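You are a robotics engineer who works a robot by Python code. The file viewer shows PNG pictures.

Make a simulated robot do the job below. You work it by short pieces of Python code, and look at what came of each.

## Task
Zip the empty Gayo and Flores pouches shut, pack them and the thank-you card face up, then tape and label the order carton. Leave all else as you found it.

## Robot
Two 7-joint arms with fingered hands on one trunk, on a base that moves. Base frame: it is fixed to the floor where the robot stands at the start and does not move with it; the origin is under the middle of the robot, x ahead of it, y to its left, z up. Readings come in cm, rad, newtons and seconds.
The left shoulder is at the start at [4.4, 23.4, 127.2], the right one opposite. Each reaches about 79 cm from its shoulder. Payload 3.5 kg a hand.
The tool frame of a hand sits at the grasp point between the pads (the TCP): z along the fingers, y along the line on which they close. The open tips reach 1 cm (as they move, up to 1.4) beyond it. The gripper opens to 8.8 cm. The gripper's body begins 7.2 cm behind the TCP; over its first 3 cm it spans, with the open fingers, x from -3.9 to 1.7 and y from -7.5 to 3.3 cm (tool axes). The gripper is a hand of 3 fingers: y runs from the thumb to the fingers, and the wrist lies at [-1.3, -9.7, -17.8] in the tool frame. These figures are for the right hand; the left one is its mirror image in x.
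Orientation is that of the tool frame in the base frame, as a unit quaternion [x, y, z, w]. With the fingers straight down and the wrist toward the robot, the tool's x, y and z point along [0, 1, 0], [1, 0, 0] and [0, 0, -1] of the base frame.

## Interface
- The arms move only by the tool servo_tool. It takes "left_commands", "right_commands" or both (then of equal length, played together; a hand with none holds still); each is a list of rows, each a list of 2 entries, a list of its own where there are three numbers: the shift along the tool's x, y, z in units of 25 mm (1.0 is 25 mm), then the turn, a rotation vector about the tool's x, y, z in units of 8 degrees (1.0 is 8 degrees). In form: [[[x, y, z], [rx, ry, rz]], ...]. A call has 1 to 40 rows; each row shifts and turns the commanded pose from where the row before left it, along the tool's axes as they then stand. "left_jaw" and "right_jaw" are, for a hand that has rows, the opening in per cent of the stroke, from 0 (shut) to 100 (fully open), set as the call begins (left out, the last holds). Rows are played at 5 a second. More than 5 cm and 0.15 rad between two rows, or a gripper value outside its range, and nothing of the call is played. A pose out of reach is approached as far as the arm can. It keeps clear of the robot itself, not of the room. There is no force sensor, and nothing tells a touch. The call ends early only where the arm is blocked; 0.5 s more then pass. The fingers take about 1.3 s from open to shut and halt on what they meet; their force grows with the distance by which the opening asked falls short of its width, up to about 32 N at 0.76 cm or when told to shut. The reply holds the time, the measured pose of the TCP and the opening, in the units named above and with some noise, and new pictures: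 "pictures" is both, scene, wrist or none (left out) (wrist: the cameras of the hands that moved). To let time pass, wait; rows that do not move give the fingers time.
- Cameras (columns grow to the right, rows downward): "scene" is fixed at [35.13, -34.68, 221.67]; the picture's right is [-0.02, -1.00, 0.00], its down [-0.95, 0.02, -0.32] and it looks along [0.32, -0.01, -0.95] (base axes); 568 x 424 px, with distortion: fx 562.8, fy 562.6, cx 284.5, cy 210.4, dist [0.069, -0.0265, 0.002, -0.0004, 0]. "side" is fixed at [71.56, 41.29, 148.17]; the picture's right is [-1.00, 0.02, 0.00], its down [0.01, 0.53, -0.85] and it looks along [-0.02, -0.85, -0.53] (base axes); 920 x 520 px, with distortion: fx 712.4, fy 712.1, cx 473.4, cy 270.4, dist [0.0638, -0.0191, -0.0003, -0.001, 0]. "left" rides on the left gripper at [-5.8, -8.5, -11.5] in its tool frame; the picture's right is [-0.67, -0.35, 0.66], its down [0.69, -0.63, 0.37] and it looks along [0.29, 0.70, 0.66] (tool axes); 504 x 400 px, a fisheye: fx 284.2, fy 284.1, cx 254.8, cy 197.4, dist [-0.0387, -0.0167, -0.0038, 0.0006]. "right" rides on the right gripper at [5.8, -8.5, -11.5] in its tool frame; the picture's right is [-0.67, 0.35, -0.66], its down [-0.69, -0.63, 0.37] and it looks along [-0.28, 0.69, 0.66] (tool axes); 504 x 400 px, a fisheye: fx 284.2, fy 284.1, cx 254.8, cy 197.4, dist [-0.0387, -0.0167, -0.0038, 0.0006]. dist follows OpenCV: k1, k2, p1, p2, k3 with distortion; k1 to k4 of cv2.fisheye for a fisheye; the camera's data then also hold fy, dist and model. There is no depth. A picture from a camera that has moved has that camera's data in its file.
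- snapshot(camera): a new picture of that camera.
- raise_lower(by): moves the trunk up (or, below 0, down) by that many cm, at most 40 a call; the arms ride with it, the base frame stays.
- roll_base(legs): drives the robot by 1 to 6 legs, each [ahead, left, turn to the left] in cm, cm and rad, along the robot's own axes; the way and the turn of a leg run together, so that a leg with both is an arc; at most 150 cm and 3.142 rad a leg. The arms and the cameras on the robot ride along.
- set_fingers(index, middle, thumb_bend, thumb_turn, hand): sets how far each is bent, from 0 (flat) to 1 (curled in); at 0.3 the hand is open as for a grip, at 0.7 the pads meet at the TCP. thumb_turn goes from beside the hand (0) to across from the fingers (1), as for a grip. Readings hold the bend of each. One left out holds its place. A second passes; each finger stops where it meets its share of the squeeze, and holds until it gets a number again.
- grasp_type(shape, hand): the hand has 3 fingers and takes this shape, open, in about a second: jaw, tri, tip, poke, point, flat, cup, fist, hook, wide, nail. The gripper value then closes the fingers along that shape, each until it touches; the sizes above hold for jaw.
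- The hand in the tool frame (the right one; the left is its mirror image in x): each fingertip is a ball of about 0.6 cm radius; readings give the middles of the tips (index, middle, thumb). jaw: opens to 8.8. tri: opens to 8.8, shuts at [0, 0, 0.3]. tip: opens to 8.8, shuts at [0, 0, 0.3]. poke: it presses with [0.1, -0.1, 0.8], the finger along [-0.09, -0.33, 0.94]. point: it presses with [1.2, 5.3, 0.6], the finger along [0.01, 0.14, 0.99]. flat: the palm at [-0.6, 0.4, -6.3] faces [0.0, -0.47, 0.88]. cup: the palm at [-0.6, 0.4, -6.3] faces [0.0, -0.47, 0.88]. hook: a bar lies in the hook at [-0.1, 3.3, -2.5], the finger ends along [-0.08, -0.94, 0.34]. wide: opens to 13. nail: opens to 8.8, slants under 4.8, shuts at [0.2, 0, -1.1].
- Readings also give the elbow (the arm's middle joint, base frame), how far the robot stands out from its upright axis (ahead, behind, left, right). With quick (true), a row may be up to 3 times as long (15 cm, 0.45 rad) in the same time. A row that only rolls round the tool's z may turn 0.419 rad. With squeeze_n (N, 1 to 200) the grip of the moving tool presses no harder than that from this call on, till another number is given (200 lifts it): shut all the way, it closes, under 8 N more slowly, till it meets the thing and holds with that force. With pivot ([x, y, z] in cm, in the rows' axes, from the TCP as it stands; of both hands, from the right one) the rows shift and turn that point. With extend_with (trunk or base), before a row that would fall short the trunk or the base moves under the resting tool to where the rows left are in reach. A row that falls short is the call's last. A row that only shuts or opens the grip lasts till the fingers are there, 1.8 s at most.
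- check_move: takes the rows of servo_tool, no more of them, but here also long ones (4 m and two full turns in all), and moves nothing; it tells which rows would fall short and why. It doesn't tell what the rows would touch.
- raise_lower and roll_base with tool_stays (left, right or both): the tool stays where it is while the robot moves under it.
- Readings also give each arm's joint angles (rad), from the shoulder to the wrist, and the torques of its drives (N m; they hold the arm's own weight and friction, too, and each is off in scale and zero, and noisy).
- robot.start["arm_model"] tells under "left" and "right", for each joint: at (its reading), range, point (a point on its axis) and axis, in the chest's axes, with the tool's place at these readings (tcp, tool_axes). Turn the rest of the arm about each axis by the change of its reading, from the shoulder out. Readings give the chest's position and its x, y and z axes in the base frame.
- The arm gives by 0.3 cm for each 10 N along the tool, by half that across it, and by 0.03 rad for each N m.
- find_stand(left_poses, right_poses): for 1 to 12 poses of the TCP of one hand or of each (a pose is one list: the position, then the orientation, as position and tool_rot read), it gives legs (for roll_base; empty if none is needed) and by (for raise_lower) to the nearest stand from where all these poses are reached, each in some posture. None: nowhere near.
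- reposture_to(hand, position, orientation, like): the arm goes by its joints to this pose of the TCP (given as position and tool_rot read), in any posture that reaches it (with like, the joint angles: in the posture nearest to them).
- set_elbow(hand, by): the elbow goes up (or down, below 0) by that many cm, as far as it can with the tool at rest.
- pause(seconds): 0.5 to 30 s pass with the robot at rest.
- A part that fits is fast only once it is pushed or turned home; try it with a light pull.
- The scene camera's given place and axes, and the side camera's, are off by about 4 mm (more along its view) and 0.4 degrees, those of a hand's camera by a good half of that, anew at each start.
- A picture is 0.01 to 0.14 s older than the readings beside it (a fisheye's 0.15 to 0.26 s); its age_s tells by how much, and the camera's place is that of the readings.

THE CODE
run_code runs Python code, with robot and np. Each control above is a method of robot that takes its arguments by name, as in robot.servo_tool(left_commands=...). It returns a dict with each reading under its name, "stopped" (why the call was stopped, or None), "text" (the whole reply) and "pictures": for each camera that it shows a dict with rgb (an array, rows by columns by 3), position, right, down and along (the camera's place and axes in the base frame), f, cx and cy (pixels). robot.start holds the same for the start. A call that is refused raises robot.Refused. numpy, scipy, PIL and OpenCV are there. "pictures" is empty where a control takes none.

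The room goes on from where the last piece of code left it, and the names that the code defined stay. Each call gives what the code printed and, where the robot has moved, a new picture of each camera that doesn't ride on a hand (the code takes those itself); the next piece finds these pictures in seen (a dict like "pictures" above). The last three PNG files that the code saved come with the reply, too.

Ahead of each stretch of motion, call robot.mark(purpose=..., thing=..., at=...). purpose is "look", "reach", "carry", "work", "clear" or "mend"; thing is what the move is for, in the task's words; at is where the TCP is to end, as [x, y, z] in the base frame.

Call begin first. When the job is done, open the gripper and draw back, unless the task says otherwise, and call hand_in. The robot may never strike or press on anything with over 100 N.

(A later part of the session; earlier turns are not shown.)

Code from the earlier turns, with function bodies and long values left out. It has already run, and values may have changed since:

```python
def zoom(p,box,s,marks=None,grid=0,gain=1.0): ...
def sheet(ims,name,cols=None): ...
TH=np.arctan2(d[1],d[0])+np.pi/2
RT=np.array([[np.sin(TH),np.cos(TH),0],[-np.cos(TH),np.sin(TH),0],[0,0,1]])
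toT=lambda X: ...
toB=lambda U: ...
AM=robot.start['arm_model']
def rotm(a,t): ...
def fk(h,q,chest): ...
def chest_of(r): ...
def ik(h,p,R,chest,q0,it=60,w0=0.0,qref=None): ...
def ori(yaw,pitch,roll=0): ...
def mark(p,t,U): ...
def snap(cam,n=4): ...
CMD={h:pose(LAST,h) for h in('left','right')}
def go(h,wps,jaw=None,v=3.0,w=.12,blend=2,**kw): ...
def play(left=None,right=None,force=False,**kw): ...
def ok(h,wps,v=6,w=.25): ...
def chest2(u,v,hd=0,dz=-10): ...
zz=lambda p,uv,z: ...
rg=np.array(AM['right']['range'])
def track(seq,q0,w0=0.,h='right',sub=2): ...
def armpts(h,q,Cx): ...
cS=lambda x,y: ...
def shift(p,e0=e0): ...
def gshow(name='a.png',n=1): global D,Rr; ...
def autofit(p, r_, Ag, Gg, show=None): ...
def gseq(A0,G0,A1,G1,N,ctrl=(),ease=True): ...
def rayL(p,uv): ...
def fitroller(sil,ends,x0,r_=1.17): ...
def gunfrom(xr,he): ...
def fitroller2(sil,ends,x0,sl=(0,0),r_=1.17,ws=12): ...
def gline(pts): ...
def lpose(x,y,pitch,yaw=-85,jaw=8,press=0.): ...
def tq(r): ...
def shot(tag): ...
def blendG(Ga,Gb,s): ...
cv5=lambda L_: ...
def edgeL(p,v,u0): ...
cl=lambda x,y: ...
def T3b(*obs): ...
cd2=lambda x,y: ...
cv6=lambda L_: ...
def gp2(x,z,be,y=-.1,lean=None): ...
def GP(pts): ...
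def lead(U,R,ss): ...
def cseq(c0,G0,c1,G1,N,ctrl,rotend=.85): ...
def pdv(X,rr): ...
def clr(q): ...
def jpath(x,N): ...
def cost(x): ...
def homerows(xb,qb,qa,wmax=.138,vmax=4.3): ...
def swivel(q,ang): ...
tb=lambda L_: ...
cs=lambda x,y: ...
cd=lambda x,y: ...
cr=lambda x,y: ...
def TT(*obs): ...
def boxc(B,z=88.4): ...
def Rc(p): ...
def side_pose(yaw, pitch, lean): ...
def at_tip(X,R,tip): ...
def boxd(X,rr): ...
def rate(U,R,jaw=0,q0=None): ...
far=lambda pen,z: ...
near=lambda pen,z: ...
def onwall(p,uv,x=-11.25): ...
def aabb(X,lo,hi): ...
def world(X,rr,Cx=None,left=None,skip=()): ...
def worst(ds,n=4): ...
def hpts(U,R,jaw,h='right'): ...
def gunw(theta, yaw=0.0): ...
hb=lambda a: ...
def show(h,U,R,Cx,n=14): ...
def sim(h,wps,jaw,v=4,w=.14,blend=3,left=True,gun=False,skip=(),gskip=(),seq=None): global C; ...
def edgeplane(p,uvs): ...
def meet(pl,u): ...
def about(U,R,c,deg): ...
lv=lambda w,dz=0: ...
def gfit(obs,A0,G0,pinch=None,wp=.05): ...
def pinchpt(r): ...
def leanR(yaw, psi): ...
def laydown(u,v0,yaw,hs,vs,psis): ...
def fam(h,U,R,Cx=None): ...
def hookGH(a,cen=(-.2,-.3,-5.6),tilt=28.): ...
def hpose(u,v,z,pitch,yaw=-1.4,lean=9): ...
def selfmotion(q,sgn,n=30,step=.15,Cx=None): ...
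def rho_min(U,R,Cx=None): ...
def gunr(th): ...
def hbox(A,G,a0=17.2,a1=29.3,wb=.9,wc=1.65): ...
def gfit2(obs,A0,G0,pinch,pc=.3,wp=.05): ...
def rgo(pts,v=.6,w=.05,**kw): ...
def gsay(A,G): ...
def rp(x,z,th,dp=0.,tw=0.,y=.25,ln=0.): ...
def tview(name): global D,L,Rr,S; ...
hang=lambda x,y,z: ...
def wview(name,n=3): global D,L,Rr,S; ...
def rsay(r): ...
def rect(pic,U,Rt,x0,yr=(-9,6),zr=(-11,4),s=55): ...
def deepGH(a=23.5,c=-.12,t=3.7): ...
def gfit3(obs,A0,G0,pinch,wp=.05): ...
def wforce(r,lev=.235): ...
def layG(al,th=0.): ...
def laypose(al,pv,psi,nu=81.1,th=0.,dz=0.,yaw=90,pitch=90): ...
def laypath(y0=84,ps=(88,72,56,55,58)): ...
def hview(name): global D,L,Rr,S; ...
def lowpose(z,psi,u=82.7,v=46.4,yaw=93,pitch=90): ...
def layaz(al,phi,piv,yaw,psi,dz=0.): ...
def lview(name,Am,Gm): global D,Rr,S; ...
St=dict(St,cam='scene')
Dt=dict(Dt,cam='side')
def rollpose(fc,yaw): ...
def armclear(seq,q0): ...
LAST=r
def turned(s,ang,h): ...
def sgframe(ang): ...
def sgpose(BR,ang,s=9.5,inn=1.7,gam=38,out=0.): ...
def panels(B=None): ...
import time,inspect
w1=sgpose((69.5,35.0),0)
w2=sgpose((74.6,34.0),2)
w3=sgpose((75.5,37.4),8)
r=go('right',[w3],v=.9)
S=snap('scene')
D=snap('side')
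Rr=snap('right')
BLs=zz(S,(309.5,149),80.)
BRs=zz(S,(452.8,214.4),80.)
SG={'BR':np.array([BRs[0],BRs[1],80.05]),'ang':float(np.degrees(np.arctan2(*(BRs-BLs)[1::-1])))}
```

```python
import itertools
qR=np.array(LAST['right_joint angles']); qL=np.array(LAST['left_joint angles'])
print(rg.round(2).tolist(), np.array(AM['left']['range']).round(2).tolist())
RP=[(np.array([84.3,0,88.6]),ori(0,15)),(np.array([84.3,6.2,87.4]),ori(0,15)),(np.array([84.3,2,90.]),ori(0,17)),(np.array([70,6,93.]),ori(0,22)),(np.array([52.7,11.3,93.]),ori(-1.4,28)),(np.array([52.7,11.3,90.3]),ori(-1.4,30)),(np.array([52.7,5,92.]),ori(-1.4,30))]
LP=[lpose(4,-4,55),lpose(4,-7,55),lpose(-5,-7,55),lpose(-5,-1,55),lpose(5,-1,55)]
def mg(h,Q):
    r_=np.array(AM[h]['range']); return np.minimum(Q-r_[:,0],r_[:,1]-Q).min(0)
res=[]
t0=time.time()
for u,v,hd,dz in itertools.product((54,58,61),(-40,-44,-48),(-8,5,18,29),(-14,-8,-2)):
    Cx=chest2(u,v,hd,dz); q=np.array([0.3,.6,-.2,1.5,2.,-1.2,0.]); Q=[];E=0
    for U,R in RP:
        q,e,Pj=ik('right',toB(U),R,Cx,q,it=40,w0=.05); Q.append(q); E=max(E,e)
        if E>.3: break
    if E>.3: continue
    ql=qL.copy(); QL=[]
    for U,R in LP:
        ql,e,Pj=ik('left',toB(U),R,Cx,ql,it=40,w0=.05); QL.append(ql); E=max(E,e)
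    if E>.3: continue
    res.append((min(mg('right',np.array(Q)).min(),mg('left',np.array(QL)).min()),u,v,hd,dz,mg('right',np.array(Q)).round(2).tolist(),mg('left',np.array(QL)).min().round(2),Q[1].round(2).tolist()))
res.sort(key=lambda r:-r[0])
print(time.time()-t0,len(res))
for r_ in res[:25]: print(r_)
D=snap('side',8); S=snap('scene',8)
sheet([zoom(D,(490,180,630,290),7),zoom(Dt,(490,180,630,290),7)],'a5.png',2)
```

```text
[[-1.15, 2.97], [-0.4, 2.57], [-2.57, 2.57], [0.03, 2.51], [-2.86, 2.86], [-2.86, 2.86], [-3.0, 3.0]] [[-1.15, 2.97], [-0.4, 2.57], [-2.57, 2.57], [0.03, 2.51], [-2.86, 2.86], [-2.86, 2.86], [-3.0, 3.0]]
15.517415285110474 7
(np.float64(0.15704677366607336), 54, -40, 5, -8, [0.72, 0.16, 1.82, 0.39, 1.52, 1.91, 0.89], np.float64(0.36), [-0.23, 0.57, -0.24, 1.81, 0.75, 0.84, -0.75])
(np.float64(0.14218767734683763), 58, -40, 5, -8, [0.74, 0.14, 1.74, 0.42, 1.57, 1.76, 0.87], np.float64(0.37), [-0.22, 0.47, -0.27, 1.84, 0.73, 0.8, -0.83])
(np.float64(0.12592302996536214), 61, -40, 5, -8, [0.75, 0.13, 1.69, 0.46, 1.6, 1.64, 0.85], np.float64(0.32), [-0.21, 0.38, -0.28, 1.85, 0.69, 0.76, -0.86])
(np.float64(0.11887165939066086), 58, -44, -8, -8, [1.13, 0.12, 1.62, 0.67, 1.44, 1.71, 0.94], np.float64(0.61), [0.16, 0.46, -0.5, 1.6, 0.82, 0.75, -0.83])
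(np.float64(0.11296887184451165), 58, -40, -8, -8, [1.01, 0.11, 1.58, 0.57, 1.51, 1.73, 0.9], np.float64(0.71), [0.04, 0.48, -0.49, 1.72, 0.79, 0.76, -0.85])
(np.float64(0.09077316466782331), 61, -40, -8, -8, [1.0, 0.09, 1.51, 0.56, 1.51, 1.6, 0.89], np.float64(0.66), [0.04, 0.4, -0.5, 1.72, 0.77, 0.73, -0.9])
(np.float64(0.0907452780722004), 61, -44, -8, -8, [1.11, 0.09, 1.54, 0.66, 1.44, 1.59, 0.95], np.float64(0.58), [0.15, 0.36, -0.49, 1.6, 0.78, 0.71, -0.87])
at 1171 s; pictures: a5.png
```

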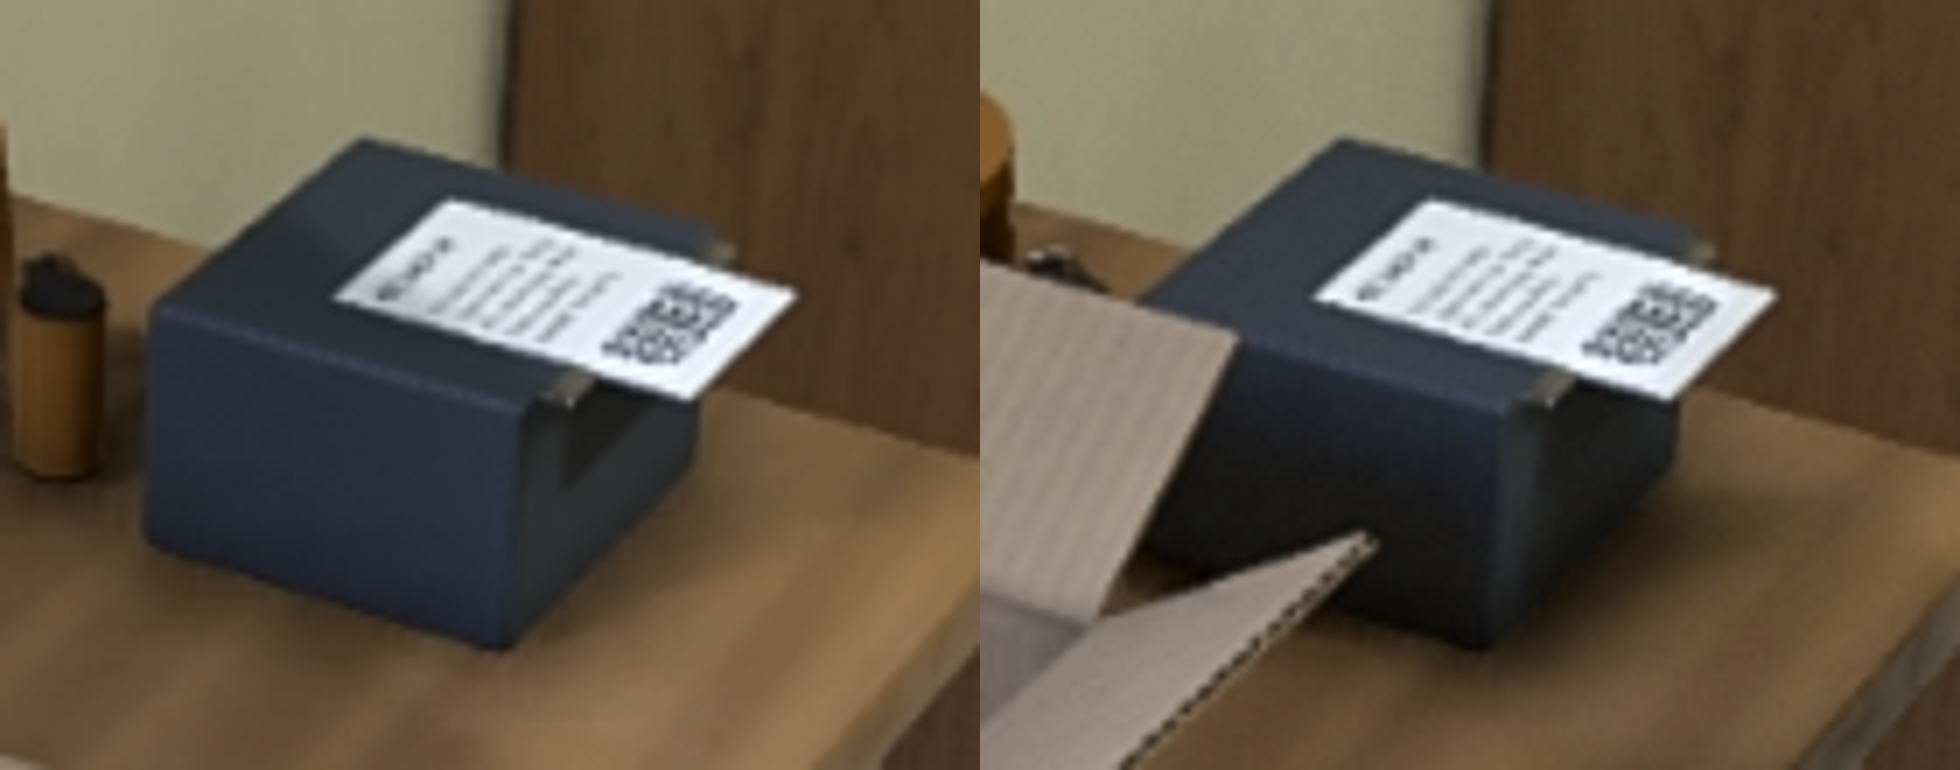

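```python
def rposes(yo,p0=15,tilt=15):
    R0=ori(yo,p0); Tl=lambda a,y=0: RT@rotm([0,0,1],np.radians(y))@rotm([1,0,0],-np.radians(a))@RT.T
    d=np.array([-np.sin(np.radians(yo)),np.cos(np.radians(yo)),0])
    G=np.array([84.3,6.2,87.4])
    return [(G-6*d+[0,0,1.],R0),(G,R0),(G+[0,-4,2.5],R0),(np.array([70,6,93.]),Tl(7)@R0),(np.array([52.7,11.3,93.]),Tl(tilt,-1.4)@R0),(np.array([52.7,11.3,90.3]),Tl(tilt,-1.4)@R0),(np.array([52.7,11.3,92.])-6*d,Tl(tilt,-1.4)@R0)]
def evalb(Cx,RP,q):
    Q=[];E=0
    for U,R in RP:
        q,e,Pj=ik('right',toB(U),R,Cx,q,it=30,w0=.05); Q.append(q); E=max(E,e)
        if E>.3: return None
    return np.array(Q)
seeds={'A':np.array([0.,.6,-.2,1.7,.8,.8,-.7]),'B':np.array([0.3,1.2,-.8,1.7,2.6,-1.2,1.8])}
res=[]; t0=time.time()
for yo in (0,20,35,50):
  RP=rposes(yo)
  for u,v,hd,dz in [(59.8,-34.3,29.4,-13.5),(59.8,-34.3,29.4,-6),(59.8,-34.3,29.4,0)]+list(itertools.product((48,54,60),(-38,-44),(0,15),(-13.5,-7))):
    Cx=chest2(u,v,hd,dz)
    for k,q in seeds.items():
        Q=evalb(Cx,RP,q)
        if Q is not None: res.append((round(float(mg('right',Q).min()),2),yo,k,u,v,hd,dz,mg('right',Q).round(2).tolist(),Q[1].round(2).tolist(),Q[5].round(2).tolist()))
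  if time.time()-t0>70: print('cut',yo); break
res.sort(key=lambda r:-r[0])
print(time.time()-t0,len(res))
for r_ in res[:20]: print(r_)
print('---present'); 
for r_ in res:
    if r_[3]==59.8: print(r_)
print('---B')
for r_ in [x for x in res if x[8][5]<0][:10]: print(r_)
```

```text
11.731832027435303 106
(0.83, 50, 'A', 54, -44, 0, -7, [1.43, 0.83, 1.76, 0.84, 2.33, 1.28, 2.75], [0.43, 0.92, -0.81, 1.05, -0.02, 1.48, 0.22], [0.57, 0.43, -0.78, 1.42, 0.49, 0.36, 0.17])
(0.76, 50, 'A', 48, -44, 0, -7, [1.45, 0.98, 1.78, 0.76, 2.41, 1.01, 2.65], [0.48, 0.91, -0.79, 0.79, -0.16, 1.73, 0.25], [0.54, 0.58, -0.77, 1.47, 0.41, 0.43, 0.3])
(0.67, 50, 'A', 60, -44, 0, -7, [1.44, 0.67, 1.73, 0.83, 2.27, 1.48, 2.84], [0.42, 0.9, -0.84, 1.22, 0.09, 1.29, 0.16], [0.61, 0.27, -0.78, 1.33, 0.55, 0.32, 0.03])
(0.66, 35, 'A', 48, -44, 0, -7, [1.27, 0.69, 1.89, 0.66, 2.05, 1.43, 2.71], [0.29, 0.97, -0.68, 1.13, 0.18, 1.34, 0.12], [0.34, 0.33, -0.5, 1.61, 0.78, 0.13, -0.29])
(0.65, 50, 'A', 60, -44, 15, -7, [1.0, 0.8, 2.0, 0.65, 2.01, 1.37, 2.73], [0.01, 1.05, -0.57, 1.39, 0.19, 1.36, 0.02], [0.35, 0.44, -0.56, 1.6, 0.82, 0.27, -0.26])
(0.64, 50, 'A', 48, -44, 15, -7, [0.96, 1.17, 2.02, 0.64, 2.15, 0.93, 2.86], [0.02, 1.07, -0.49, 0.98, -0.06, 1.76, 0.14], [0.23, 0.77, -0.54, 1.7, 0.66, 0.44, 0.04])
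(0.64, 50, 'A', 54, -38, 0, -7, [1.23, 0.84, 1.83, 0.64, 2.28, 1.29, 2.85], [0.23, 1.02, -0.73, 1.3, 0.01, 1.43, 0.15], [0.39, 0.44, -0.74, 1.65, 0.55, 0.26, 0.03])
(0.64, 50, 'A', 54, -44, 15, -7, [0.96, 0.99, 2.01, 0.64, 2.05, 1.17, 2.88], [-0.01, 1.08, -0.53, 1.22, 0.08, 1.54, 0.08], [0.29, 0.61, -0.56, 1.67, 0.76, 0.34, -0.12])
(0.63, 50, 'A', 48, -38, 0, -7, [1.23, 1.01, 1.84, 0.63, 2.34, 1.06, 2.76], [0.25, 1.02, -0.69, 1.09, -0.11, 1.64, 0.2], [0.37, 0.61, -0.73, 1.7, 0.48, 0.35, 0.17])
(0.63, 50, 'A', 60, -38, 0, -7, [1.25, 0.64, 1.8, 0.63, 2.25, 1.48, 2.91], [0.24, 0.97, -0.77, 1.44, 0.11, 1.25, 0.09], [0.41, 0.26, -0.74, 1.57, 0.58, 0.21, -0.09])
(0.58, 50, 'A', 54, -44, 0, -13.5, [1.35, 0.82, 1.88, 0.58, 2.12, 1.45, 2.74], [0.35, 1.13, -0.68, 1.42, 0.15, 1.27, 0.26], [0.56, 0.45, -0.62, 1.71, 0.71, 0.06, 0.06])
(0.57, 50, 'A', 48, -44, 0, -13.5, [1.34, 1.05, 1.91, 0.57, 2.18, 1.24, 2.67], [0.36, 1.15, -0.66, 1.23, 0.03, 1.47, 0.33], [0.54, 0.65, -0.65, 1.75, 0.64, 0.17, 0.22])
(0.56, 50, 'A', 60, -44, 0, -13.5, [1.38, 0.6, 1.84, 0.56, 2.11, 1.64, 2.82], [0.37, 1.09, -0.72, 1.56, 0.26, 1.09, 0.18], [0.57, 0.24, -0.6, 1.62, 0.72, -0.02, -0.07])
(0.53, 50, 'A', 59.8, -34.3, 29.4, 0, [0.53, 0.86, 2.02, 0.62, 2.07, 0.99, 2.49], [-0.47, 0.88, -0.42, 1.31, -0.01, 1.7, -0.27], [-0.1, 0.48, -0.55, 1.71, 0.73, 0.59, -0.49])
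(0.49, 50, 'A', 60, -38, 15, -7, [0.81, 0.71, 2.03, 0.49, 1.95, 1.33, 2.56], [-0.18, 1.08, -0.51, 1.56, 0.18, 1.37, -0.09], [0.17, 0.38, -0.54, 1.79, 0.89, 0.21, -0.44])
(0.48, 35, 'A', 48, -38, 0, -7, [1.06, 0.64, 1.97, 0.48, 2.0, 1.39, 2.57], [0.08, 1.03, -0.59, 1.34, 0.19, 1.34, 0.04], [0.14, 0.31, -0.49, 1.81, 0.84, 0.07, -0.43])
(0.48, 35, 'A', 48, -44, 15, -7, [0.8, 0.67, 2.18, 0.48, 1.61, 1.28, 2.24], [-0.16, 1.06, -0.39, 1.26, 0.26, 1.45, -0.01], [0.07, 0.45, -0.3, 1.82, 1.21, 0.18, -0.74])
(0.48, 35, 'A', 54, -44, 0, -7, [1.26, 0.48, 1.87, 0.7, 2.06, 1.61, 2.56], [0.27, 0.93, -0.69, 1.31, 0.29, 1.18, 0.02], [0.35, 0.14, -0.49, 1.54, 0.78, 0.08, -0.44])
(0.48, 50, 'A', 48, -38, 15, -7, [0.74, 1.16, 2.04, 0.48, 2.04, 0.92, 2.85], [-0.21, 1.1, -0.41, 1.19, -0.05, 1.75, 0.05], [0.06, 0.77, -0.52, 1.88, 0.75, 0.43, -0.14])
(0.47, 50, 'B', 59.8, -34.3, 29.4, 0, [0.47, 0.54, 2.35, 0.62, 2.3, 1.12, 2.51], [-0.53, 0.52, 0.11, 1.3, -0.53, 1.59, 0.16], [-0.22, 0.14, -0.2, 1.71, -0.34, 0.44, 0.42])
---present
(0.53, 50, 'A', 59.8, -34.3, 29.4, 0, [0.53, 0.86, 2.02, 0.62, 2.07, 0.99, 2.49], [-0.47, 0.88, -0.42, 1.31, -0.01, 1.7, -0.27], [-0.1, 0.48, -0.55, 1.71, 0.73, 0.59, -0.49])
(0.47, 50, 'B', 59.8, -34.3, 29.4, 0, [0.47, 0.54, 2.35, 0.62, 2.3, 1.12, 2.51], [-0.53, 0.52, 0.11, 1.3, -0.53, 1.59, 0.16], [-0.22, 0.14, -0.2, 1.71, -0.34, 0.44, 0.42])
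(0.44, 35, 'A', 59.8, -34.3, 29.4, 0, [0.44, 0.6, 2.06, 0.55, 1.85, 1.18, 1.98], [-0.56, 0.78, -0.36, 1.45, 0.2, 1.55, -0.43], [-0.19, 0.26, -0.47, 1.76, 0.94, 0.58, -0.96])
(0.38, 20, 'A', 59.8, -34.3, 29.4, 0, [0.38, 0.38, 2.01, 0.51, 1.82, 1.31, 1.59], [-0.62, 0.63, -0.3, 1.56, 0.34, 1.45, -0.61], [-0.21, 0.06, -0.45, 1.74, 0.99, 0.74, -1.35])
(0.35, 50, 'A', 59.8, -34.3, 29.4, -6, [0.36, 0.83, 2.1, 0.35, 1.67, 1.07, 2.15], [-0.64, 1.01, -0.3, 1.6, 0.11, 1.61, -0.29], [-0.14, 0.52, -0.47, 1.99, 1.07, 0.43, -0.77])
(0.28, 35, 'A', 59.8, -34.3, 29.4, -6, [0.28, 0.48, 2.14, 0.3, 1.32, 1.25, 1.44], [-0.72, 0.88, -0.25, 1.73, 0.3, 1.47, -0.46], [-0.26, 0.15, -0.36, 2.03, 1.22, 0.34, -1.24])
(0.24, 20, 'A', 59.8, -34.3, 29.4, -6, [0.24, 0.3, 2.0, 0.25, 1.52, 1.39, 1.24], [-0.75, 0.7, -0.2, 1.84, 0.44, 1.35, -0.64], [-0.26, 0.01, -0.43, 2.01, 1.23, 0.62, -1.64])
(0.21, 0, 'A', 59.8, -34.3, 29.4, 0, [0.37, 0.21, 1.92, 0.52, 1.96, 1.4, 1.17], [-0.64, 0.38, -0.21, 1.64, 0.47, 1.38, -0.88], [-0.13, -0.11, -0.48, 1.61, 0.9, 1.16, -1.73])
(0.16, 0, 'A', 59.8, -34.3, 29.4, -6, [0.25, 0.16, 1.87, 0.26, 1.86, 1.49, 0.98], [-0.75, 0.41, -0.16, 1.93, 0.56, 1.27, -0.92], [-0.16, -0.12, -0.51, 1.88, 1.0, 1.09, -1.95])
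(0.16, 35, 'B', 59.8, -34.3, 29.4, -6, [0.44, 0.16, 1.9, 0.3, 1.68, 1.37, 1.84], [-0.57, -0.0, 0.61, 1.74, -0.9, 1.34, 0.6], [-0.35, -0.25, -0.11, 2.03, -1.13, 0.22, 0.95])
(0.14, 35, 'B', 59.8, -34.3, 29.4, 0, [0.5, 0.14, 1.99, 0.55, 1.95, 1.27, 2.34], [-0.51, 0.07, 0.54, 1.45, -0.89, 1.46, 0.39], [-0.31, -0.26, -0.03, 1.75, -0.77, 0.41, 0.48])
(0.05, 50, 'A', 59.8, -34.3, 29.4, -13.5, [0.09, 0.38, 2.41, 0.05, 1.69, 1.12, 2.28], [-0.89, 1.07, -0.04, 1.88, 0.19, 1.54, -0.27], [-0.25, 0.11, -0.14, 2.29, 1.12, -0.2, -0.7])
---B
(0.35, 0, 'B', 60, -38, 0, -7, [1.18, 0.37, 1.48, 0.47, 1.55, 1.3, 0.35], [0.15, 0.85, -0.94, 1.82, -1.28, -1.42, 2.65], [0.48, -0.03, -1.0, 1.48, -0.98, -1.38, 1.9])
(0.33, 0, 'B', 60, -44, 0, -7, [1.33, 0.37, 1.54, 0.62, 1.61, 1.36, 0.33], [0.3, 0.8, -0.95, 1.67, -1.23, -1.36, 2.67], [0.64, -0.04, -0.95, 1.29, -0.92, -1.32, 1.98])
(0.21, 0, 'B', 54, -38, 0, -7, [1.03, 0.5, 1.57, 0.41, 1.44, 1.46, 0.21], [0.02, 0.9, -0.75, 1.78, -1.42, -1.29, 2.79], [0.36, 0.1, -0.91, 1.67, -1.03, -1.24, 1.81])
(0.2, 0, 'B', 54, -44, 0, -7, [1.21, 0.49, 1.65, 0.56, 1.48, 1.53, 0.2], [0.19, 0.86, -0.78, 1.63, -1.38, -1.23, 2.8], [0.52, 0.09, -0.85, 1.49, -0.97, -1.19, 1.87])
(0.19, 0, 'B', 60, -44, 15, -13.5, [1.01, 0.58, 1.58, 0.19, 1.89, 0.87, 0.23], [0.05, 1.19, -0.82, 2.1, -0.9, -1.74, 2.7], [0.58, 0.23, -0.83, 1.81, -0.67, -1.6, 1.77])
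(0.18, 0, 'B', 60, -44, 15, -7, [1.03, 0.55, 1.58, 0.45, 1.74, 0.99, 0.18], [0.05, 0.99, -0.86, 1.81, -1.05, -1.65, 2.78], [0.49, 0.17, -0.83, 1.55, -0.85, -1.46, 1.94])
(0.16, 0, 'B', 60, -38, 15, -7, [0.9, 0.51, 1.54, 0.33, 1.67, 0.88, 0.16], [-0.09, 1.0, -0.87, 1.92, -1.1, -1.75, 2.79], [0.35, 0.14, -0.89, 1.69, -0.93, -1.53, 1.9])
(0.08, 0, 'B', 60, -38, 15, -13.5, [0.85, 0.51, 1.56, 0.08, 1.77, 0.79, 0.23], [-0.12, 1.18, -0.82, 2.21, -0.99, -1.83, 2.7], [0.44, 0.17, -0.88, 1.94, -0.8, -1.63, 1.7])
(0.07, 0, 'B', 54, -44, 15, -13.5, [0.76, 0.71, 1.75, 0.14, 1.8, 0.97, 0.07], [-0.17, 1.24, -0.6, 2.03, -1.0, -1.62, 2.84], [0.46, 0.36, -0.75, 1.98, -0.68, -1.51, 1.71])
(0.05, 0, 'B', 54, -44, 15, -7, [0.87, 0.67, 1.76, 0.4, 1.64, 1.11, 0.05], [-0.1, 1.04, -0.68, 1.75, -1.17, -1.54, 2.91], [0.36, 0.29, -0.75, 1.72, -0.88, -1.36, 1.88])
at 1171 s; pictures: none, as the robot has not moved
```

```python
Tl=lambda a,y=0: RT@rotm([0,0,1],np.radians(y))@rotm([1,0,0],-np.radians(a))@RT.T
def rposes2(yo,p0=0,tilt=28):
    R0=ori(yo,p0,180)
    d=np.array([-np.sin(np.radians(yo)),np.cos(np.radians(yo)),0])
    G=np.array([84.3,6.2,87.4])
    return [(G-6*d+[0,0,1.],R0),(G,R0),(G+[0,-4,2.5],R0),(np.array([70,6,93.]),Tl(7)@R0),(np.array([52.7,11.3,94.]),Tl(tilt,-1.4)@R0),(np.array([52.7,11.3,90.6]),Tl(tilt,-1.4)@R0),(np.array([52.7,11.3,92.])-6*d,Tl(tilt,-1.4)@R0)]
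res=[]; t0=time.time()
for yo in (0,20,35):
  RP=rposes2(yo)
  for u,v,hd,dz in [(59.8,-34.3,29.4,-13.5),(59.8,-34.3,29.4,-6),(59.8,-34.3,29.4,0),(59.8,-34.3,29.4,6)]+list(itertools.product((48,54,60),(-40,-46),(0,15),(-13.5,-5))):
    Cx=chest2(u,v,hd,dz)
    for k,q in {'cur':np.array([0.,1.1,-.4,1.7,2.2,-1.2,0.]),'A':np.array([0.,.6,-.2,1.7,-.6,1.0,2.4])}.items():
        Q=evalb(Cx,RP,q)
        if Q is not None: res.append((round(float(mg('right',Q).min()),2),yo,k,u,v,hd,dz,mg('right',Q).round(2).tolist(),Q[1].round(2).tolist(),Q[5].round(2).tolist()))
res.sort(key=lambda r:-r[0])
print(time.time()-t0,len(res))
for r_ in res[:12]: print(r_)
print('---present'); 
for r_ in res:
    if r_[3]==59.8: print(r_)
```

```text
6.378767490386963 15
(0.29, 0, 'cur', 59.8, -34.3, 29.4, 6, [1.07, 0.79, 1.18, 0.29, 1.89, 0.65, 2.05], [0.02, 1.18, -1.35, 2.02, -0.15, -1.58, -0.42], [0.51, 0.43, -0.92, 1.69, 0.89, -1.98, -0.95])
(0.24, 20, 'cur', 59.8, -34.3, 29.4, 6, [0.69, 1.02, 1.53, 0.24, 2.01, 1.15, 1.65], [-0.3, 1.24, -1.01, 1.96, -0.66, -1.01, -0.7], [0.42, 0.62, -0.92, 1.85, 0.76, -1.55, -1.35])
(0.23, 0, 'cur', 54, -46, 15, -5, [1.26, 0.99, 1.48, 0.23, 1.48, 0.82, 1.85], [0.25, 1.43, -0.96, 2.1, 0.1, -1.07, -1.0], [1.01, 0.59, -0.99, 1.63, 1.26, -1.9, -1.15])
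(0.22, 0, 'cur', 48, -46, 15, -5, [0.97, 0.93, 1.53, 0.22, 1.49, 0.87, 1.77], [0.02, 1.51, -0.75, 2.02, -0.03, -0.83, -1.01], [0.92, 0.75, -0.95, 1.78, 1.27, -1.86, -1.21])
(0.18, 0, 'cur', 60, -40, 0, -5, [1.06, 0.18, 1.81, 0.2, 0.18, 0.48, 2.39], [0.1, 0.71, -0.55, 2.12, 2.68, 1.24, 0.6], [0.8, -0.22, -0.58, 1.35, 2.35, 2.1, 0.14])
(0.18, 0, 'cur', 60, -46, 15, -5, [1.53, 0.83, 1.38, 0.18, 1.48, 0.83, 1.87], [0.49, 1.32, -1.17, 2.14, 0.21, -1.3, -0.93], [1.12, 0.42, -1.05, 1.44, 1.26, -1.87, -1.13])
(0.07, 0, 'cur', 54, -40, 15, -5, [1.16, 0.96, 1.41, 0.07, 1.4, 0.6, 1.99], [0.14, 1.49, -1.01, 2.26, -0.02, -1.21, -0.84], [0.93, 0.58, -0.99, 1.85, 1.3, -2.1, -0.93])
(0.07, 0, 'cur', 60, -46, 0, -5, [1.29, 0.13, 1.85, 0.36, 0.07, 0.7, 2.35], [0.29, 0.72, -0.6, 1.94, 2.79, 1.19, 0.64], [0.96, -0.27, -0.39, 1.05, 2.45, 1.86, 0.18])
(0.06, 0, 'cur', 59.8, -34.3, 29.4, 0, [1.08, 0.78, 1.15, 0.06, 1.56, 0.23, 2.23], [0.05, 1.35, -1.35, 2.28, -0.08, -1.71, -0.37], [0.55, 0.46, -0.82, 1.91, 1.11, -2.33, -0.77])
(0.05, 0, 'cur', 60, -40, 15, -5, [1.47, 0.8, 1.26, 0.05, 1.4, 0.61, 2.09], [0.43, 1.35, -1.26, 2.3, 0.14, -1.47, -0.79], [1.03, 0.41, -1.04, 1.67, 1.29, -2.09, -0.91])
(0.04, 0, 'cur', 48, -40, 15, -5, [0.83, 0.85, 1.48, 0.04, 1.44, 0.66, 1.88], [-0.13, 1.58, -0.77, 2.17, -0.18, -0.96, -0.8], [0.83, 0.75, -0.93, 1.99, 1.3, -2.05, -1.0])
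(0.04, 0, 'cur', 54, -40, 0, -5, [0.99, 0.37, 1.77, 0.22, 0.04, 0.39, 2.07], [0.09, 0.96, -0.57, 2.11, 2.83, 1.06, 0.82], [0.74, -0.03, -0.62, 1.56, 2.42, 2.19, 0.09])
---present
(0.29, 0, 'cur', 59.8, -34.3, 29.4, 6, [1.07, 0.79, 1.18, 0.29, 1.89, 0.65, 2.05], [0.02, 1.18, -1.35, 2.02, -0.15, -1.58, -0.42], [0.51, 0.43, -0.92, 1.69, 0.89, -1.98, -0.95])
(0.24, 20, 'cur', 59.8, -34.3, 29.4, 6, [0.69, 1.02, 1.53, 0.24, 2.01, 1.15, 1.65], [-0.3, 1.24, -1.01, 1.96, -0.66, -1.01, -0.7], [0.42, 0.62, -0.92, 1.85, 0.76, -1.55, -1.35])
(0.06, 0, 'cur', 59.8, -34.3, 29.4, 0, [1.08, 0.78, 1.15, 0.06, 1.56, 0.23, 2.23], [0.05, 1.35, -1.35, 2.28, -0.08, -1.71, -0.37], [0.55, 0.46, -0.82, 1.91, 1.11, -2.33, -0.77])
at 1171 s; pictures: none, as the robot has not moved
```

```python
print('cabinet foot',zz(D,(565,300),0.),zz(D,(660,323),0.),zz(D,(569,89),90.))
def rposes3(yo,p0=12,p1=30):
    R0=ori(yo,0); d=np.array([-np.sin(np.radians(yo)),np.cos(np.radians(yo)),0]); G=np.array([84.3,6.2,87.4])
    return [(G-6*d+[0,0,1.5],Tl(p0)@R0),(G,Tl(p0)@R0),(G+[0,1,5],Tl(p0+6)@R0),(np.array([70,7,95.]),Tl(22)@R0),(np.array([52.7,11.3,94.]),Tl(p1,-1.4)@R0),(np.array([52.7,11.3,90.5]),Tl(p1,-1.4)@R0),(np.array([52.7,11.3,92.])-6*d,Tl(p1,-1.4)@R0)]
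for dz in (-6,-3,0,3):
    Cx=chest2(59.8,-34.3,29.4,dz)
    for yo in (15,25,35):
        RP=rposes3(yo); Q=evalb(Cx,RP,seeds['A'])
        if Q is None: print(dz,yo,'none'); continue
        ds=[];da=[]
        for (U,R),q in zip(RP,Q):
            X,hr=hpts(U,R,10); ds.append(world(X[3:],hr[3:],Cx,skip=('label',))); a,ra=armpts('right',q,Cx); da.append(world(a[7:],ra[7:],Cx))
        print(dz,yo,mg('right',Q).round(2),worst(ds,3),worst(da,1))
    for yl,pl in ((-85,55),(-60,55),(-45,50)):
        ql=qL.copy(); QL=[];E=0
        for x,y in ((4,-4),(4.5,-7),(-4.5,-7),(-4.5,-1),(4.5,-1)):
            U,R=lpose(x,y,pl,yaw=yl); ql,e,Pj=ik('left',toB(U),R,Cx,ql,it=40,w0=.05); QL.append(ql); E=max(E,e)
        print('    left',yl,pl,'err %.2f'%E,mg('left',np.array(QL)).round(2))
```

```text
cabinet foot [180.57  51.24   0.  ] [185.25  16.65   0.  ] [146.99  40.58  90.  ]
-6 15 [0.25 0.29 1.93 0.19 1.59 1.36 1.17] [('box', (0.0, 6, 5)), ('disp', (2.5, 3, 1)), ('table', (3.9, 10, 1))] [('chest', (2.3, 2, 4))]
-6 25 [0.27 0.42 1.99 0.21 1.47 1.27 1.33] [('box', (-0.0, 6, 5)), ('disp', (2.2, 3, 1)), ('table', (3.2, 10, 1))] [('chest', (3.5, 4, 6))]
-6 35 [0.31 0.58 2.05 0.26 1.44 1.17 1.58] [('box', (-0.1, 6, 5)), ('disp', (2.0, 3, 1)), ('table', (2.4, 10, 1))] [('table', (4.8, 6, 1))]
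    left -85 55 err 168.49 [0.03 0.12 2.14 0.03 0.56 1.25 0.03]
    left -60 55 err 0.00 [1.91 0.24 1.79 0.68 0.89 1.77 1.9 ]
    left -45 50 err 0.00 [1.82 0.33 1.67 0.95 1.   2.18 2.02]
-3 15 [0.32 0.32 1.95 0.31 1.71 1.32 1.34] [('box', (0.0, 6, 5)), ('disp', (2.5, 3, 1)), ('table', (3.9, 10, 1))] [('chest', (3.9, 2, 4))]
-3 25 [0.35 0.43 1.99 0.33 1.64 1.23 1.54] [('box', (-0.0, 6, 5)), ('disp', (2.2, 3, 1)), ('table', (3.2, 10, 1))] [('chest', (5.5, 2, 4))]
-3 35 [0.39 0.58 2.03 0.38 1.65 1.13 1.81] [('box', (-0.1, 6, 5)), ('disp', (2.0, 3, 1)), ('table', (2.4, 10, 1))] [('table', (4.8, 6, 1))]
    left -85 55 err 175.28 [0.03 0.1  2.11 0.03 0.57 1.28 0.03]
    left -60 55 err 0.00 [1.81 0.13 1.89 0.26 0.86 1.69 1.61]
    left -45 50 err 0.00 [1.79 0.24 1.68 0.82 0.92 2.15 1.8 ]
0 15 [0.39 0.33 1.96 0.44 1.82 1.27 1.48] [('box', (0.0, 6, 5)), ('disp', (2.5, 3, 1)), ('table', (3.9, 10, 1))] [('chest', (5.6, 2, 4))]
0 25 [0.42 0.45 2.   0.46 1.79 1.19 1.71] [('box', (-0.0, 6, 5)), ('disp', (2.2, 3, 1)), ('table', (3.2, 10, 1))] [('table', (6.5, 6, 1))]
0 35 [0.47 0.58 2.02 0.51 1.83 1.08 2.  ] [('box', (-0.1, 6, 5)), ('disp', (2.0, 3, 1)), ('table', (2.4, 10, 1))] [('table', (4.8, 6, 1))]
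    left -85 55 err 9.69 [1.71 0.08 2.09 0.03 0.59 1.15 1.51]
    left -60 55 err 3.01 [1.78 0.09 1.99 0.33 0.84 1.75 1.59]
    left -45 50 err 0.00 [1.7  0.13 1.77 0.53 0.87 2.06 1.54]
3 15 [0.46 0.34 1.97 0.58 1.93 1.21 1.6 ] [('box', (0.0, 6, 5)), ('disp', (2.5, 3, 1)), ('table', (3.9, 10, 1))] [('chest', (6.9, 0, 4))]
3 25 [0.49 0.46 2.   0.6  1.92 1.13 1.86] [('box', (-0.0, 6, 5)), ('disp', (2.2, 3, 1)), ('table', (3.2, 10, 1))] [('table', (6.5, 6, 1))]
3 35 [0.55 0.58 2.02 0.65 1.98 1.02 2.15] [('box', (-0.1, 6, 5)), ('disp', (2.0, 3, 1)), ('table', (2.4, 10, 1))] [('table', (4.8, 6, 1))]
    left -85 55 err 12.10 [1.82 0.07 2.07 0.07 0.61 1.19 1.46]
    left -60 55 err 5.50 [1.79 0.07 2.03 0.33 0.93 1.73 1.53]
    left -45 50 err 157.65 [0.03 0.03 0.03 0.03 0.03 0.03 0.03]
at 1171 s; pictures: none, as the robot has not moved
```

```python
res=[]
for u,v,hd,dz in itertools.product((48,52,56),(-42,-46,-50),(-5,5),(-13.5,-8)):
    Cx=chest2(u,v,hd,dz)
    ql=qL.copy(); QL=[];E=0
    for U,R in [(toT(CMD['left'][0]),CMD['left'][1])]+[lpose(x,y,55,yaw=-70) for x,y in ((4,-4),(4.5,-7),(-4.5,-7),(-4.5,-1),(4.5,-1))]:
        ql,e,Pj=ik('left',toB(U),R,Cx,ql,it=40,w0=.05); QL.append(ql); E=max(E,e)
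    if E>.3: continue
    for yo in (20,30):
        RP=rposes3(yo); Q=evalb(Cx,RP,seeds['A'])
        if Q is None: continue
        da=[]
        for q in Q: a,ra=armpts('right',q,Cx); da.append(world(a[5:],ra[5:],Cx))
        res.append((round(float(min(mg('right',Q).min(),mg('left',np.array(QL)).min())),2),u,v,hd,dz,yo,mg('right',Q).round(2).tolist(),mg('left',np.array(QL)).round(2).tolist(),worst(da,2),Q[[1,5],5].round(2)))
res.sort(key=lambda r:-r[0])
for r_ in res[:14]: print(r_)
print()
for r_ in [x for x in res if x[4]==-13.5][:6]: print(r_)
```

```text
(0.39, 48, -46, -5, -8, 30, [1.34, 0.39, 1.85, 0.73, 2.04, 1.55, 2.61], [1.82, 0.51, 2.22, 0.64, 0.7, 1.41, 1.97], [('table', (5.7, 8, 1)), ('chest', (7.2, 0, 4))], array([1.28, 0.06]))
(0.35, 48, -42, -5, -8, 30, [1.21, 0.35, 1.9, 0.6, 2.02, 1.54, 2.54], [1.73, 0.58, 2.13, 0.9, 0.73, 1.48, 2.19], [('table', (5.7, 8, 1)), ('chest', (5.8, 0, 4))], array([1.27, 0.  ]))
(0.33, 48, -46, 5, -13.5, 20, [0.88, 0.98, 1.82, 0.33, 0.78, 1.75, 1.11], [1.63, 0.39, 2.09, 0.48, 0.69, 1.36, 2.0], [('table', (7.2, 8, 1)), ('box', (7.5, 8, 5))], array([1.03, 0.92]))
(0.33, 52, -46, 5, -13.5, 20, [0.9, 0.85, 1.79, 0.33, 0.82, 1.8, 1.03], [1.72, 0.46, 2.16, 0.63, 0.61, 1.28, 2.08], [('table', (7.2, 8, 1)), ('box', (7.5, 8, 5))], array([0.94, 0.94]))
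(0.3, 48, -42, 5, -8, 30, [0.97, 0.3, 2.08, 0.48, 1.8, 1.44, 2.28], [1.83, 0.36, 2.04, 0.58, 0.73, 1.41, 1.93], [('chest', (5.3, 0, 4)), ('table', (5.7, 8, 1))], array([ 1.33, -0.03]))
(0.3, 48, -50, -5, -13.5, 30, [1.47, 0.3, 1.89, 0.66, 1.89, 1.72, 2.73], [1.72, 0.56, 2.26, 0.57, 0.65, 1.35, 2.05], [('table', (5.7, 8, 1)), ('box', (7.3, 8, 5))], array([ 1.11, -0.18]))
(0.29, 52, -42, 5, -13.5, 30, [0.83, 0.94, 1.79, 0.29, 0.8, 1.62, 1.22], [1.9, 0.55, 2.07, 0.89, 0.63, 1.37, 2.3], [('table', (5.7, 8, 1)), ('box', (7.3, 8, 5))], array([1.12, 0.8 ]))
(0.27, 52, -46, -5, -8, 30, [1.33, 0.27, 1.85, 0.74, 2.01, 1.65, 2.52], [1.77, 0.58, 2.3, 0.75, 0.62, 1.33, 2.02], [('chest', (5.1, 0, 4)), ('table', (5.7, 8, 1))], array([1.19, 0.07]))
(0.27, 56, -42, 5, -13.5, 30, [0.86, 0.83, 1.74, 0.27, 0.84, 1.72, 1.15], [1.88, 0.6, 2.16, 0.87, 0.54, 1.28, 2.3], [('table', (5.7, 8, 1)), ('box', (7.3, 8, 5))], array([1.03, 0.83]))
(0.25, 48, -42, 5, -13.5, 30, [0.82, 1.06, 1.85, 0.25, 0.79, 1.52, 1.33], [1.84, 0.48, 1.98, 0.92, 0.72, 1.44, 2.29], [('table', (5.7, 8, 1)), ('box', (7.3, 8, 5))], array([1.22, 0.76]))
(0.25, 48, -46, -5, -13.5, 30, [1.33, 0.25, 1.96, 0.52, 1.81, 1.7, 2.76], [1.9, 0.63, 2.16, 0.9, 0.68, 1.44, 2.31], [('chest', (5.2, 0, 4)), ('table', (5.7, 8, 1))], array([ 1.09, -0.25]))
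(0.23, 48, -46, 5, -13.5, 30, [0.97, 0.23, 2.16, 0.38, 1.59, 1.58, 2.56], [1.63, 0.39, 2.09, 0.48, 0.69, 1.36, 2.0], [('chest', (4.2, 0, 4)), ('table', (5.7, 8, 1))], array([ 1.18, -0.31]))
(0.23, 52, -42, -5, -8, 30, [1.2, 0.23, 1.89, 0.6, 1.97, 1.63, 2.46], [1.67, 0.64, 2.21, 0.87, 0.64, 1.41, 2.19], [('chest', (3.6, 0, 4)), ('table', (5.7, 8, 1))], array([1.18, 0.01]))
(0.22, 48, -42, -5, -13.5, 30, [1.17, 0.22, 2.02, 0.39, 1.73, 1.66, 2.68], [1.82, 0.69, 2.11, 0.72, 0.71, 1.51, 2.45], [('chest', (3.7, 0, 4)), ('table', (5.7, 8, 1))], array([ 1.11, -0.29]))

(0.33, 48, -46, 5, -13.5, 20, [0.88, 0.98, 1.82, 0.33, 0.78, 1.75, 1.11], [1.63, 0.39, 2.09, 0.48, 0.69, 1.36, 2.0], [('table', (7.2, 8, 1)), ('box', (7.5, 8, 5))], array([1.03, 0.92]))
(0.33, 52, -46, 5, -13.5, 20, [0.9, 0.85, 1.79, 0.33, 0.82, 1.8, 1.03], [1.72, 0.46, 2.16, 0.63, 0.61, 1.28, 2.08], [('table', (7.2, 8, 1)), ('box', (7.5, 8, 5))], array([0.94, 0.94]))
(0.3, 48, -50, -5, -13.5, 30, [1.47, 0.3, 1.89, 0.66, 1.89, 1.72, 2.73], [1.72, 0.56, 2.26, 0.57, 0.65, 1.35, 2.05], [('table', (5.7, 8, 1)), ('box', (7.3, 8, 5))], array([ 1.11, -0.18]))
(0.29, 52, -42, 5, -13.5, 30, [0.83, 0.94, 1.79, 0.29, 0.8, 1.62, 1.22], [1.9, 0.55, 2.07, 0.89, 0.63, 1.37, 2.3], [('table', (5.7, 8, 1)), ('box', (7.3, 8, 5))], array([1.12, 0.8 ]))
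(0.27, 56, -42, 5, -13.5, 30, [0.86, 0.83, 1.74, 0.27, 0.84, 1.72, 1.15], [1.88, 0.6, 2.16, 0.87, 0.54, 1.28, 2.3], [('table', (5.7, 8, 1)), ('box', (7.3, 8, 5))], array([1.03, 0.83]))
(0.25, 48, -42, 5, -13.5, 30, [0.82, 1.06, 1.85, 0.25, 0.79, 1.52, 1.33], [1.84, 0.48, 1.98, 0.92, 0.72, 1.44, 2.29], [('table', (5.7, 8, 1)), ('box', (7.3, 8, 5))], array([1.22, 0.76]))
at 1171 s; pictures: none, as the robot has not moved
```

```python
U0,R0c=toT(CMD['right'][0]),CMD['right'][1]
w_,e_,nb_=sgframe(SG['ang'])
ret=[(U0+4.5*w_+[0,0,.3],R0c,1.5),(U0+7*w_+[0,-5,9],R0c)]
seq=sim('right',ret,32,v=3); print(ok('right',ret))
e,Q=track(seq,qR,w0=.05); q1=Q[-1]
b0=(59.8,-34.3,29.4)
x,y,a=LAST['robot x, y, heading']; print(toT(np.array([x,y,0])),np.degrees(a-TH), toT(chest_of(LAST)[0]),toT(chest2(*b0,-13.5)[0]))
for b1 in ((48,-47,0,-13.5),(48,-47,0,-9)):
    Cx=chest2(*b1); C=Cx
    p,R,_,_=fk('right',q1,Cx); print(b1,'hand after ride',toT(p).round(1))
    RP=rposes3(25)
    for seed in (np.array([.5,1.2,-.7,1.6,1.9,1.,-1.5]),seeds['A']):
        Q=evalb(Cx,RP,seed)
        if Q is None: print('none'); continue
        print(Q.round(2), mg('right',Q).round(2))
        ds=[];da=[];pth=[]
        for t in np.linspace(0,1,11):
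            q=q1+(Q[0]-q1)*t; p,R,_,_=fk('right',q,Cx); X,hr=hpts(toT(p),R,30); ds.append(world(X,hr,Cx)); a,ra=armpts('right',q,Cx); da.append(world(a[4:],ra[4:])); pth.append(toT(p).round(0).tolist())
        print(pth,worst(ds,3),worst(da,2))
```

```text
rows 10 err 0.15 margin [1.83 1.39 2.18 0.15 0.56 0.88 1.85] end q [ 0.72  1.18  0.21  0.89  2.21 -1.98  1.16] max dq 0.2
 hand [('sign', (1.1, 0, 0)), ('table', (6.2, 6, 0)), ('wall', (7.9, 5, 2)), ('disp', (19.2, 2, 7))]
 arm [('disp', (10.9, 0, 6)), ('label', (10.9, 0, 6)), ('wall', (11.7, 8, 2))]
(False, [1, 3], 'right hand would fall short: row 1 (row 1: the arm is stretched; short by 1.3 cm and 0.0 rad; another posture of the arm reaches the last pose; with extend_with the robot looks for a place from which the rows are in reach)')
[ 59.79 -34.35   0.  ] 29.242383752730436 [ 58.51 -32.09 111.64] [ 58.61 -32.2  111.83]
(48, -47, 0, -13.5) hand after ride [101.1   5.8  98.6]
[[ 0.16  1.33 -0.75  1.64  0.77  1.37 -0.27]
 [ 0.34  1.18 -0.79  1.49  0.77  1.24 -0.21]
 [ 0.33  1.34 -0.74  1.69  1.02  1.03 -0.19]
 [ 0.38  1.12 -0.65  2.04  1.6   0.73 -0.86]
 [ 0.76  0.67 -0.9   1.92  2.08  0.95 -1.6 ]
 [ 0.71  0.64 -0.93  1.83  1.95  0.9  -1.48]
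 [ 0.61  0.77 -0.93  2.08  1.95  1.   -1.58]] [1.31 1.04 1.64 0.43 0.79 1.49 1.4 ]
[[101.0, 6.0, 99.0], [102.0, 9.0, 97.0], [103.0, 11.0, 95.0], [104.0, 13.0, 93.0], [104.0, 15.0, 91.0], [103.0, 15.0, 90.0], [100.0, 15.0, 90.0], [97.0, 13.0, 89.0], [93.0, 10.0, 89.0], [90.0, 6.0, 89.0], [87.0, 1.0, 89.0]] [('label', (1.4, 2, 9)), ('disp', (1.7, 2, 9)), ('table', (5.4, 9, 9))] [('table', (8.7, 9, 8)), ('label', (13.2, 9, 7))]
[[-0.02  1.13 -0.37  1.63  0.57  1.12 -0.04]
 [ 0.19  1.02 -0.47  1.49  0.55  1.04 -0.01]
 [ 0.15  1.15 -0.37  1.68  0.79  0.78  0.03]
 [ 0.14  0.49 -0.05  2.03  1.31 -0.09 -0.56]
 [ 0.33 -0.25 -0.06  1.89  0.55 -0.45 -0.29]
 [ 0.3  -0.15 -0.13  1.81  0.52 -0.29 -0.27]
 [ 0.13 -0.11 -0.18  2.06  0.5  -0.39 -0.16]] [1.13 0.15 2.1  0.46 1.56 1.74 2.44]
[[101.0, 6.0, 99.0], [102.0, 8.0, 96.0], [103.0, 10.0, 93.0], [105.0, 12.0, 91.0], [105.0, 13.0, 89.0], [105.0, 13.0, 88.0], [103.0, 13.0, 88.0], [100.0, 12.0, 88.0], [96.0, 9.0, 88.0], [91.0, 6.0, 88.0], [87.0, 1.0, 89.0]] [('disp', (2.2, 0, 9)), ('label', (2.7, 2, 9)), ('table', (5.0, 9, 8))] [('table', (9.4, 9, 8)), ('label', (14.8, 9, 7))]
(48, -47, 0, -9) hand after ride [101.1   5.  105.1]
[[ 0.23  1.18 -0.85  1.44  0.66  1.42 -0.22]
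 [ 0.38  1.03 -0.88  1.26  0.65  1.34 -0.16]
 [ 0.37  1.21 -0.83  1.51  0.88  1.08 -0.13]
 [ 0.35  1.   -0.69  1.87  1.37  0.71 -0.69]
 [ 0.61  0.54 -0.82  1.75  1.93  0.75 -1.47]
 [ 0.56  0.49 -0.82  1.65  1.76  0.7  -1.31]
 [ 0.43  0.61 -0.81  1.91  1.82  0.76 -1.44]] [1.38 0.89 1.68 0.6  0.93 1.44 1.54]
[[101.0, 5.0, 105.0], [102.0, 8.0, 102.0], [103.0, 11.0, 99.0], [104.0, 13.0, 97.0], [104.0, 14.0, 95.0], [104.0, 15.0, 93.0], [102.0, 15.0, 92.0], [98.0, 13.0, 91.0], [94.0, 10.0, 90.0], [90.0, 6.0, 89.0], [87.0, 1.0, 89.0]] [('disp', (1.6, 2, 9)), ('label', (1.9, 2, 9)), ('table', (5.5, 9, 10))] [('table', (9.4, 9, 8)), ('label', (13.7, 9, 8))]
[[ 0.07  1.03 -0.5   1.43  0.45  1.22 -0.02]
 [ 0.26  0.91 -0.57  1.25  0.42  1.17  0.01]
 [ 0.21  1.05 -0.5   1.5   0.65  0.88  0.07]
 [ 0.16  0.68 -0.31  1.86  1.02  0.28 -0.36]
 [ 0.28 -0.19 -0.09  1.73  0.76 -0.27 -0.55]
 [ 0.28 -0.07 -0.19  1.63  0.8  -0.09 -0.58]
 [ 0.09 -0.08 -0.19  1.89  0.78 -0.22 -0.51]] [1.22 0.21 1.99 0.63 1.84 1.64 2.43]
[[101.0, 5.0, 105.0], [102.0, 8.0, 102.0], [104.0, 10.0, 98.0], [105.0, 12.0, 95.0], [106.0, 13.0, 93.0], [106.0, 13.0, 91.0], [104.0, 13.0, 90.0], [101.0, 12.0, 90.0], [96.0, 10.0, 89.0], [92.0, 6.0, 89.0], [87.0, 1.0, 89.0]] [('disp', (2.2, 2, 9)), ('label', (3.0, 2, 9)), ('table', (5.5, 9, 10))] [('table', (10.1, 9, 8)), ('label', (14.9, 9, 8))]
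at 1171 s; pictures: scene, side
```

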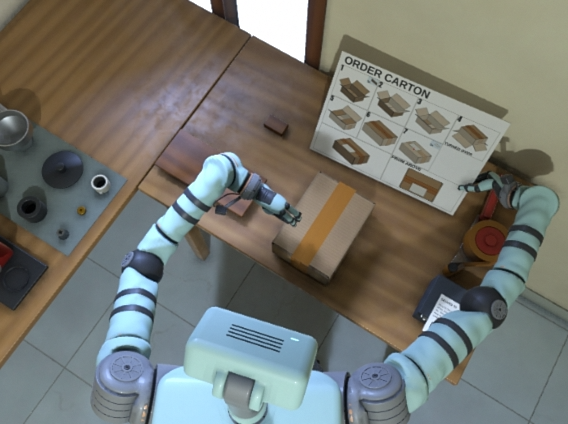

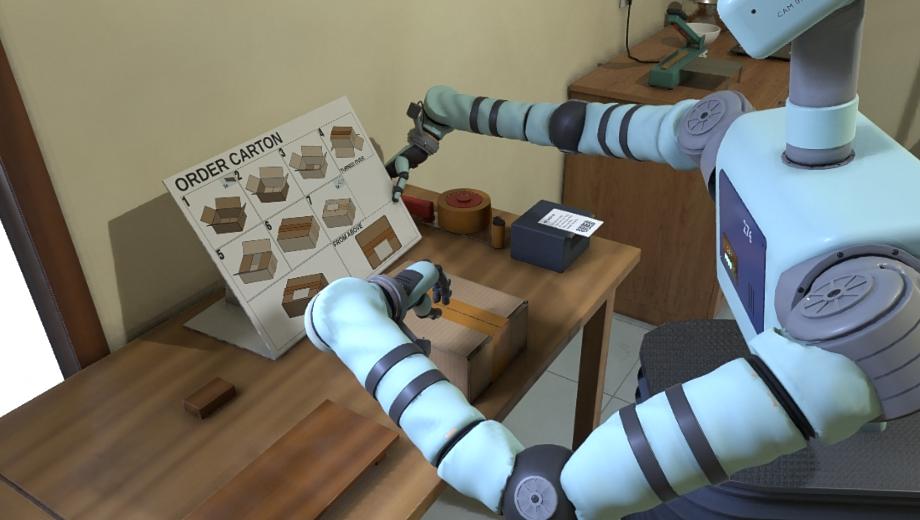

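```python
Rz=lambda a: RT@rotm([0,0,1],np.radians(a))@RT.T
ret=[(U0+4.0*w_+[0,-.4,.6],Rz(-10)@R0c,1.5),(U0+6.5*w_+[0,-6,11],Rz(-18)@R0c)]
seq=sim('right',ret,32,v=3); o=ok('right',ret); print(o)
assert o[0]
mark('clear','sign',ret[-1][0])
r=play(right=[CMD['right']],rj=30)
S=snap('scene')
r=go('right',ret,v=3); rsay(r)
S2=snap('scene'); D=snap('side')
sheet([zoom(S,(260,10,568,260),2.8,marks=[(307,151.5),(451.3,214.7)],grid=20),zoom(S2,(260,10,568,260),2.8,marks=[(307,151.5),(451.3,214.7)],grid=20)],'a6.png',2)
```

```text
rows 10 err 0.00 margin [1.51 1.25 2.18 0.47 0.56 1.27 1.55] end q [ 0.35  1.31  0.26  1.32  2.12 -1.54  1.45] max dq 0.14
 hand [('sign', (0.8, 0, 2)), ('table', (6.2, 6, 0)), ('wall', (8.2, 5, 0)), ('disp', (19.0, 9, 5))]
 arm [('disp', (9.4, 0, 3)), ('label', (9.5, 0, 3)), ('sign', (11.9, 8, 0))]
(True, [1, 3], 'every row is in reach')
t 1172.7 stopped: None
  right tcp [72.98 42.07 88.65] z [-0.74 -0.41 -0.53] y [-0.12  0.86 -0.49] w 3.94 bend [0.53, 0.52, 0.52, 1.0] 
     q [ 0.97  1.09 -0.39  0.56  2.31 -1.57  0.78] elb [ 87.  12. 104.]
   off right [-0.32  0.02  0.16] [ 0.03  0.35 -0.01]
t 1175.0 stopped: None
  right tcp [79.31 36.63 99.75] z [-0.83 -0.16 -0.54] y [ 0.15  0.86 -0.49] w 3.95 bend [0.53, 0.52, 0.51, 1.0] 
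     q [ 0.3   1.66 -0.14  1.34  2.47 -1.12  1.19] elb [101.   3. 113.]
   off right [-0.47  0.03  0.26] [-0.03  0.09 -0.14]
t 1175.0 None off [-0.47  0.03  0.26] rot [-0.03  0.09 -0.14] tips [[0.5, 2.48, 0.29], [-1.02, 2.61, 0.32], [0.04, -2.58, 0.19]] tq [6.37, 12.95, 5.49, -0.69, 0.31, 0.28, 0.02] Loff [ 0.04 -0.08 -0.09]
at 1175 s; pictures: scene, side, a6.png
```

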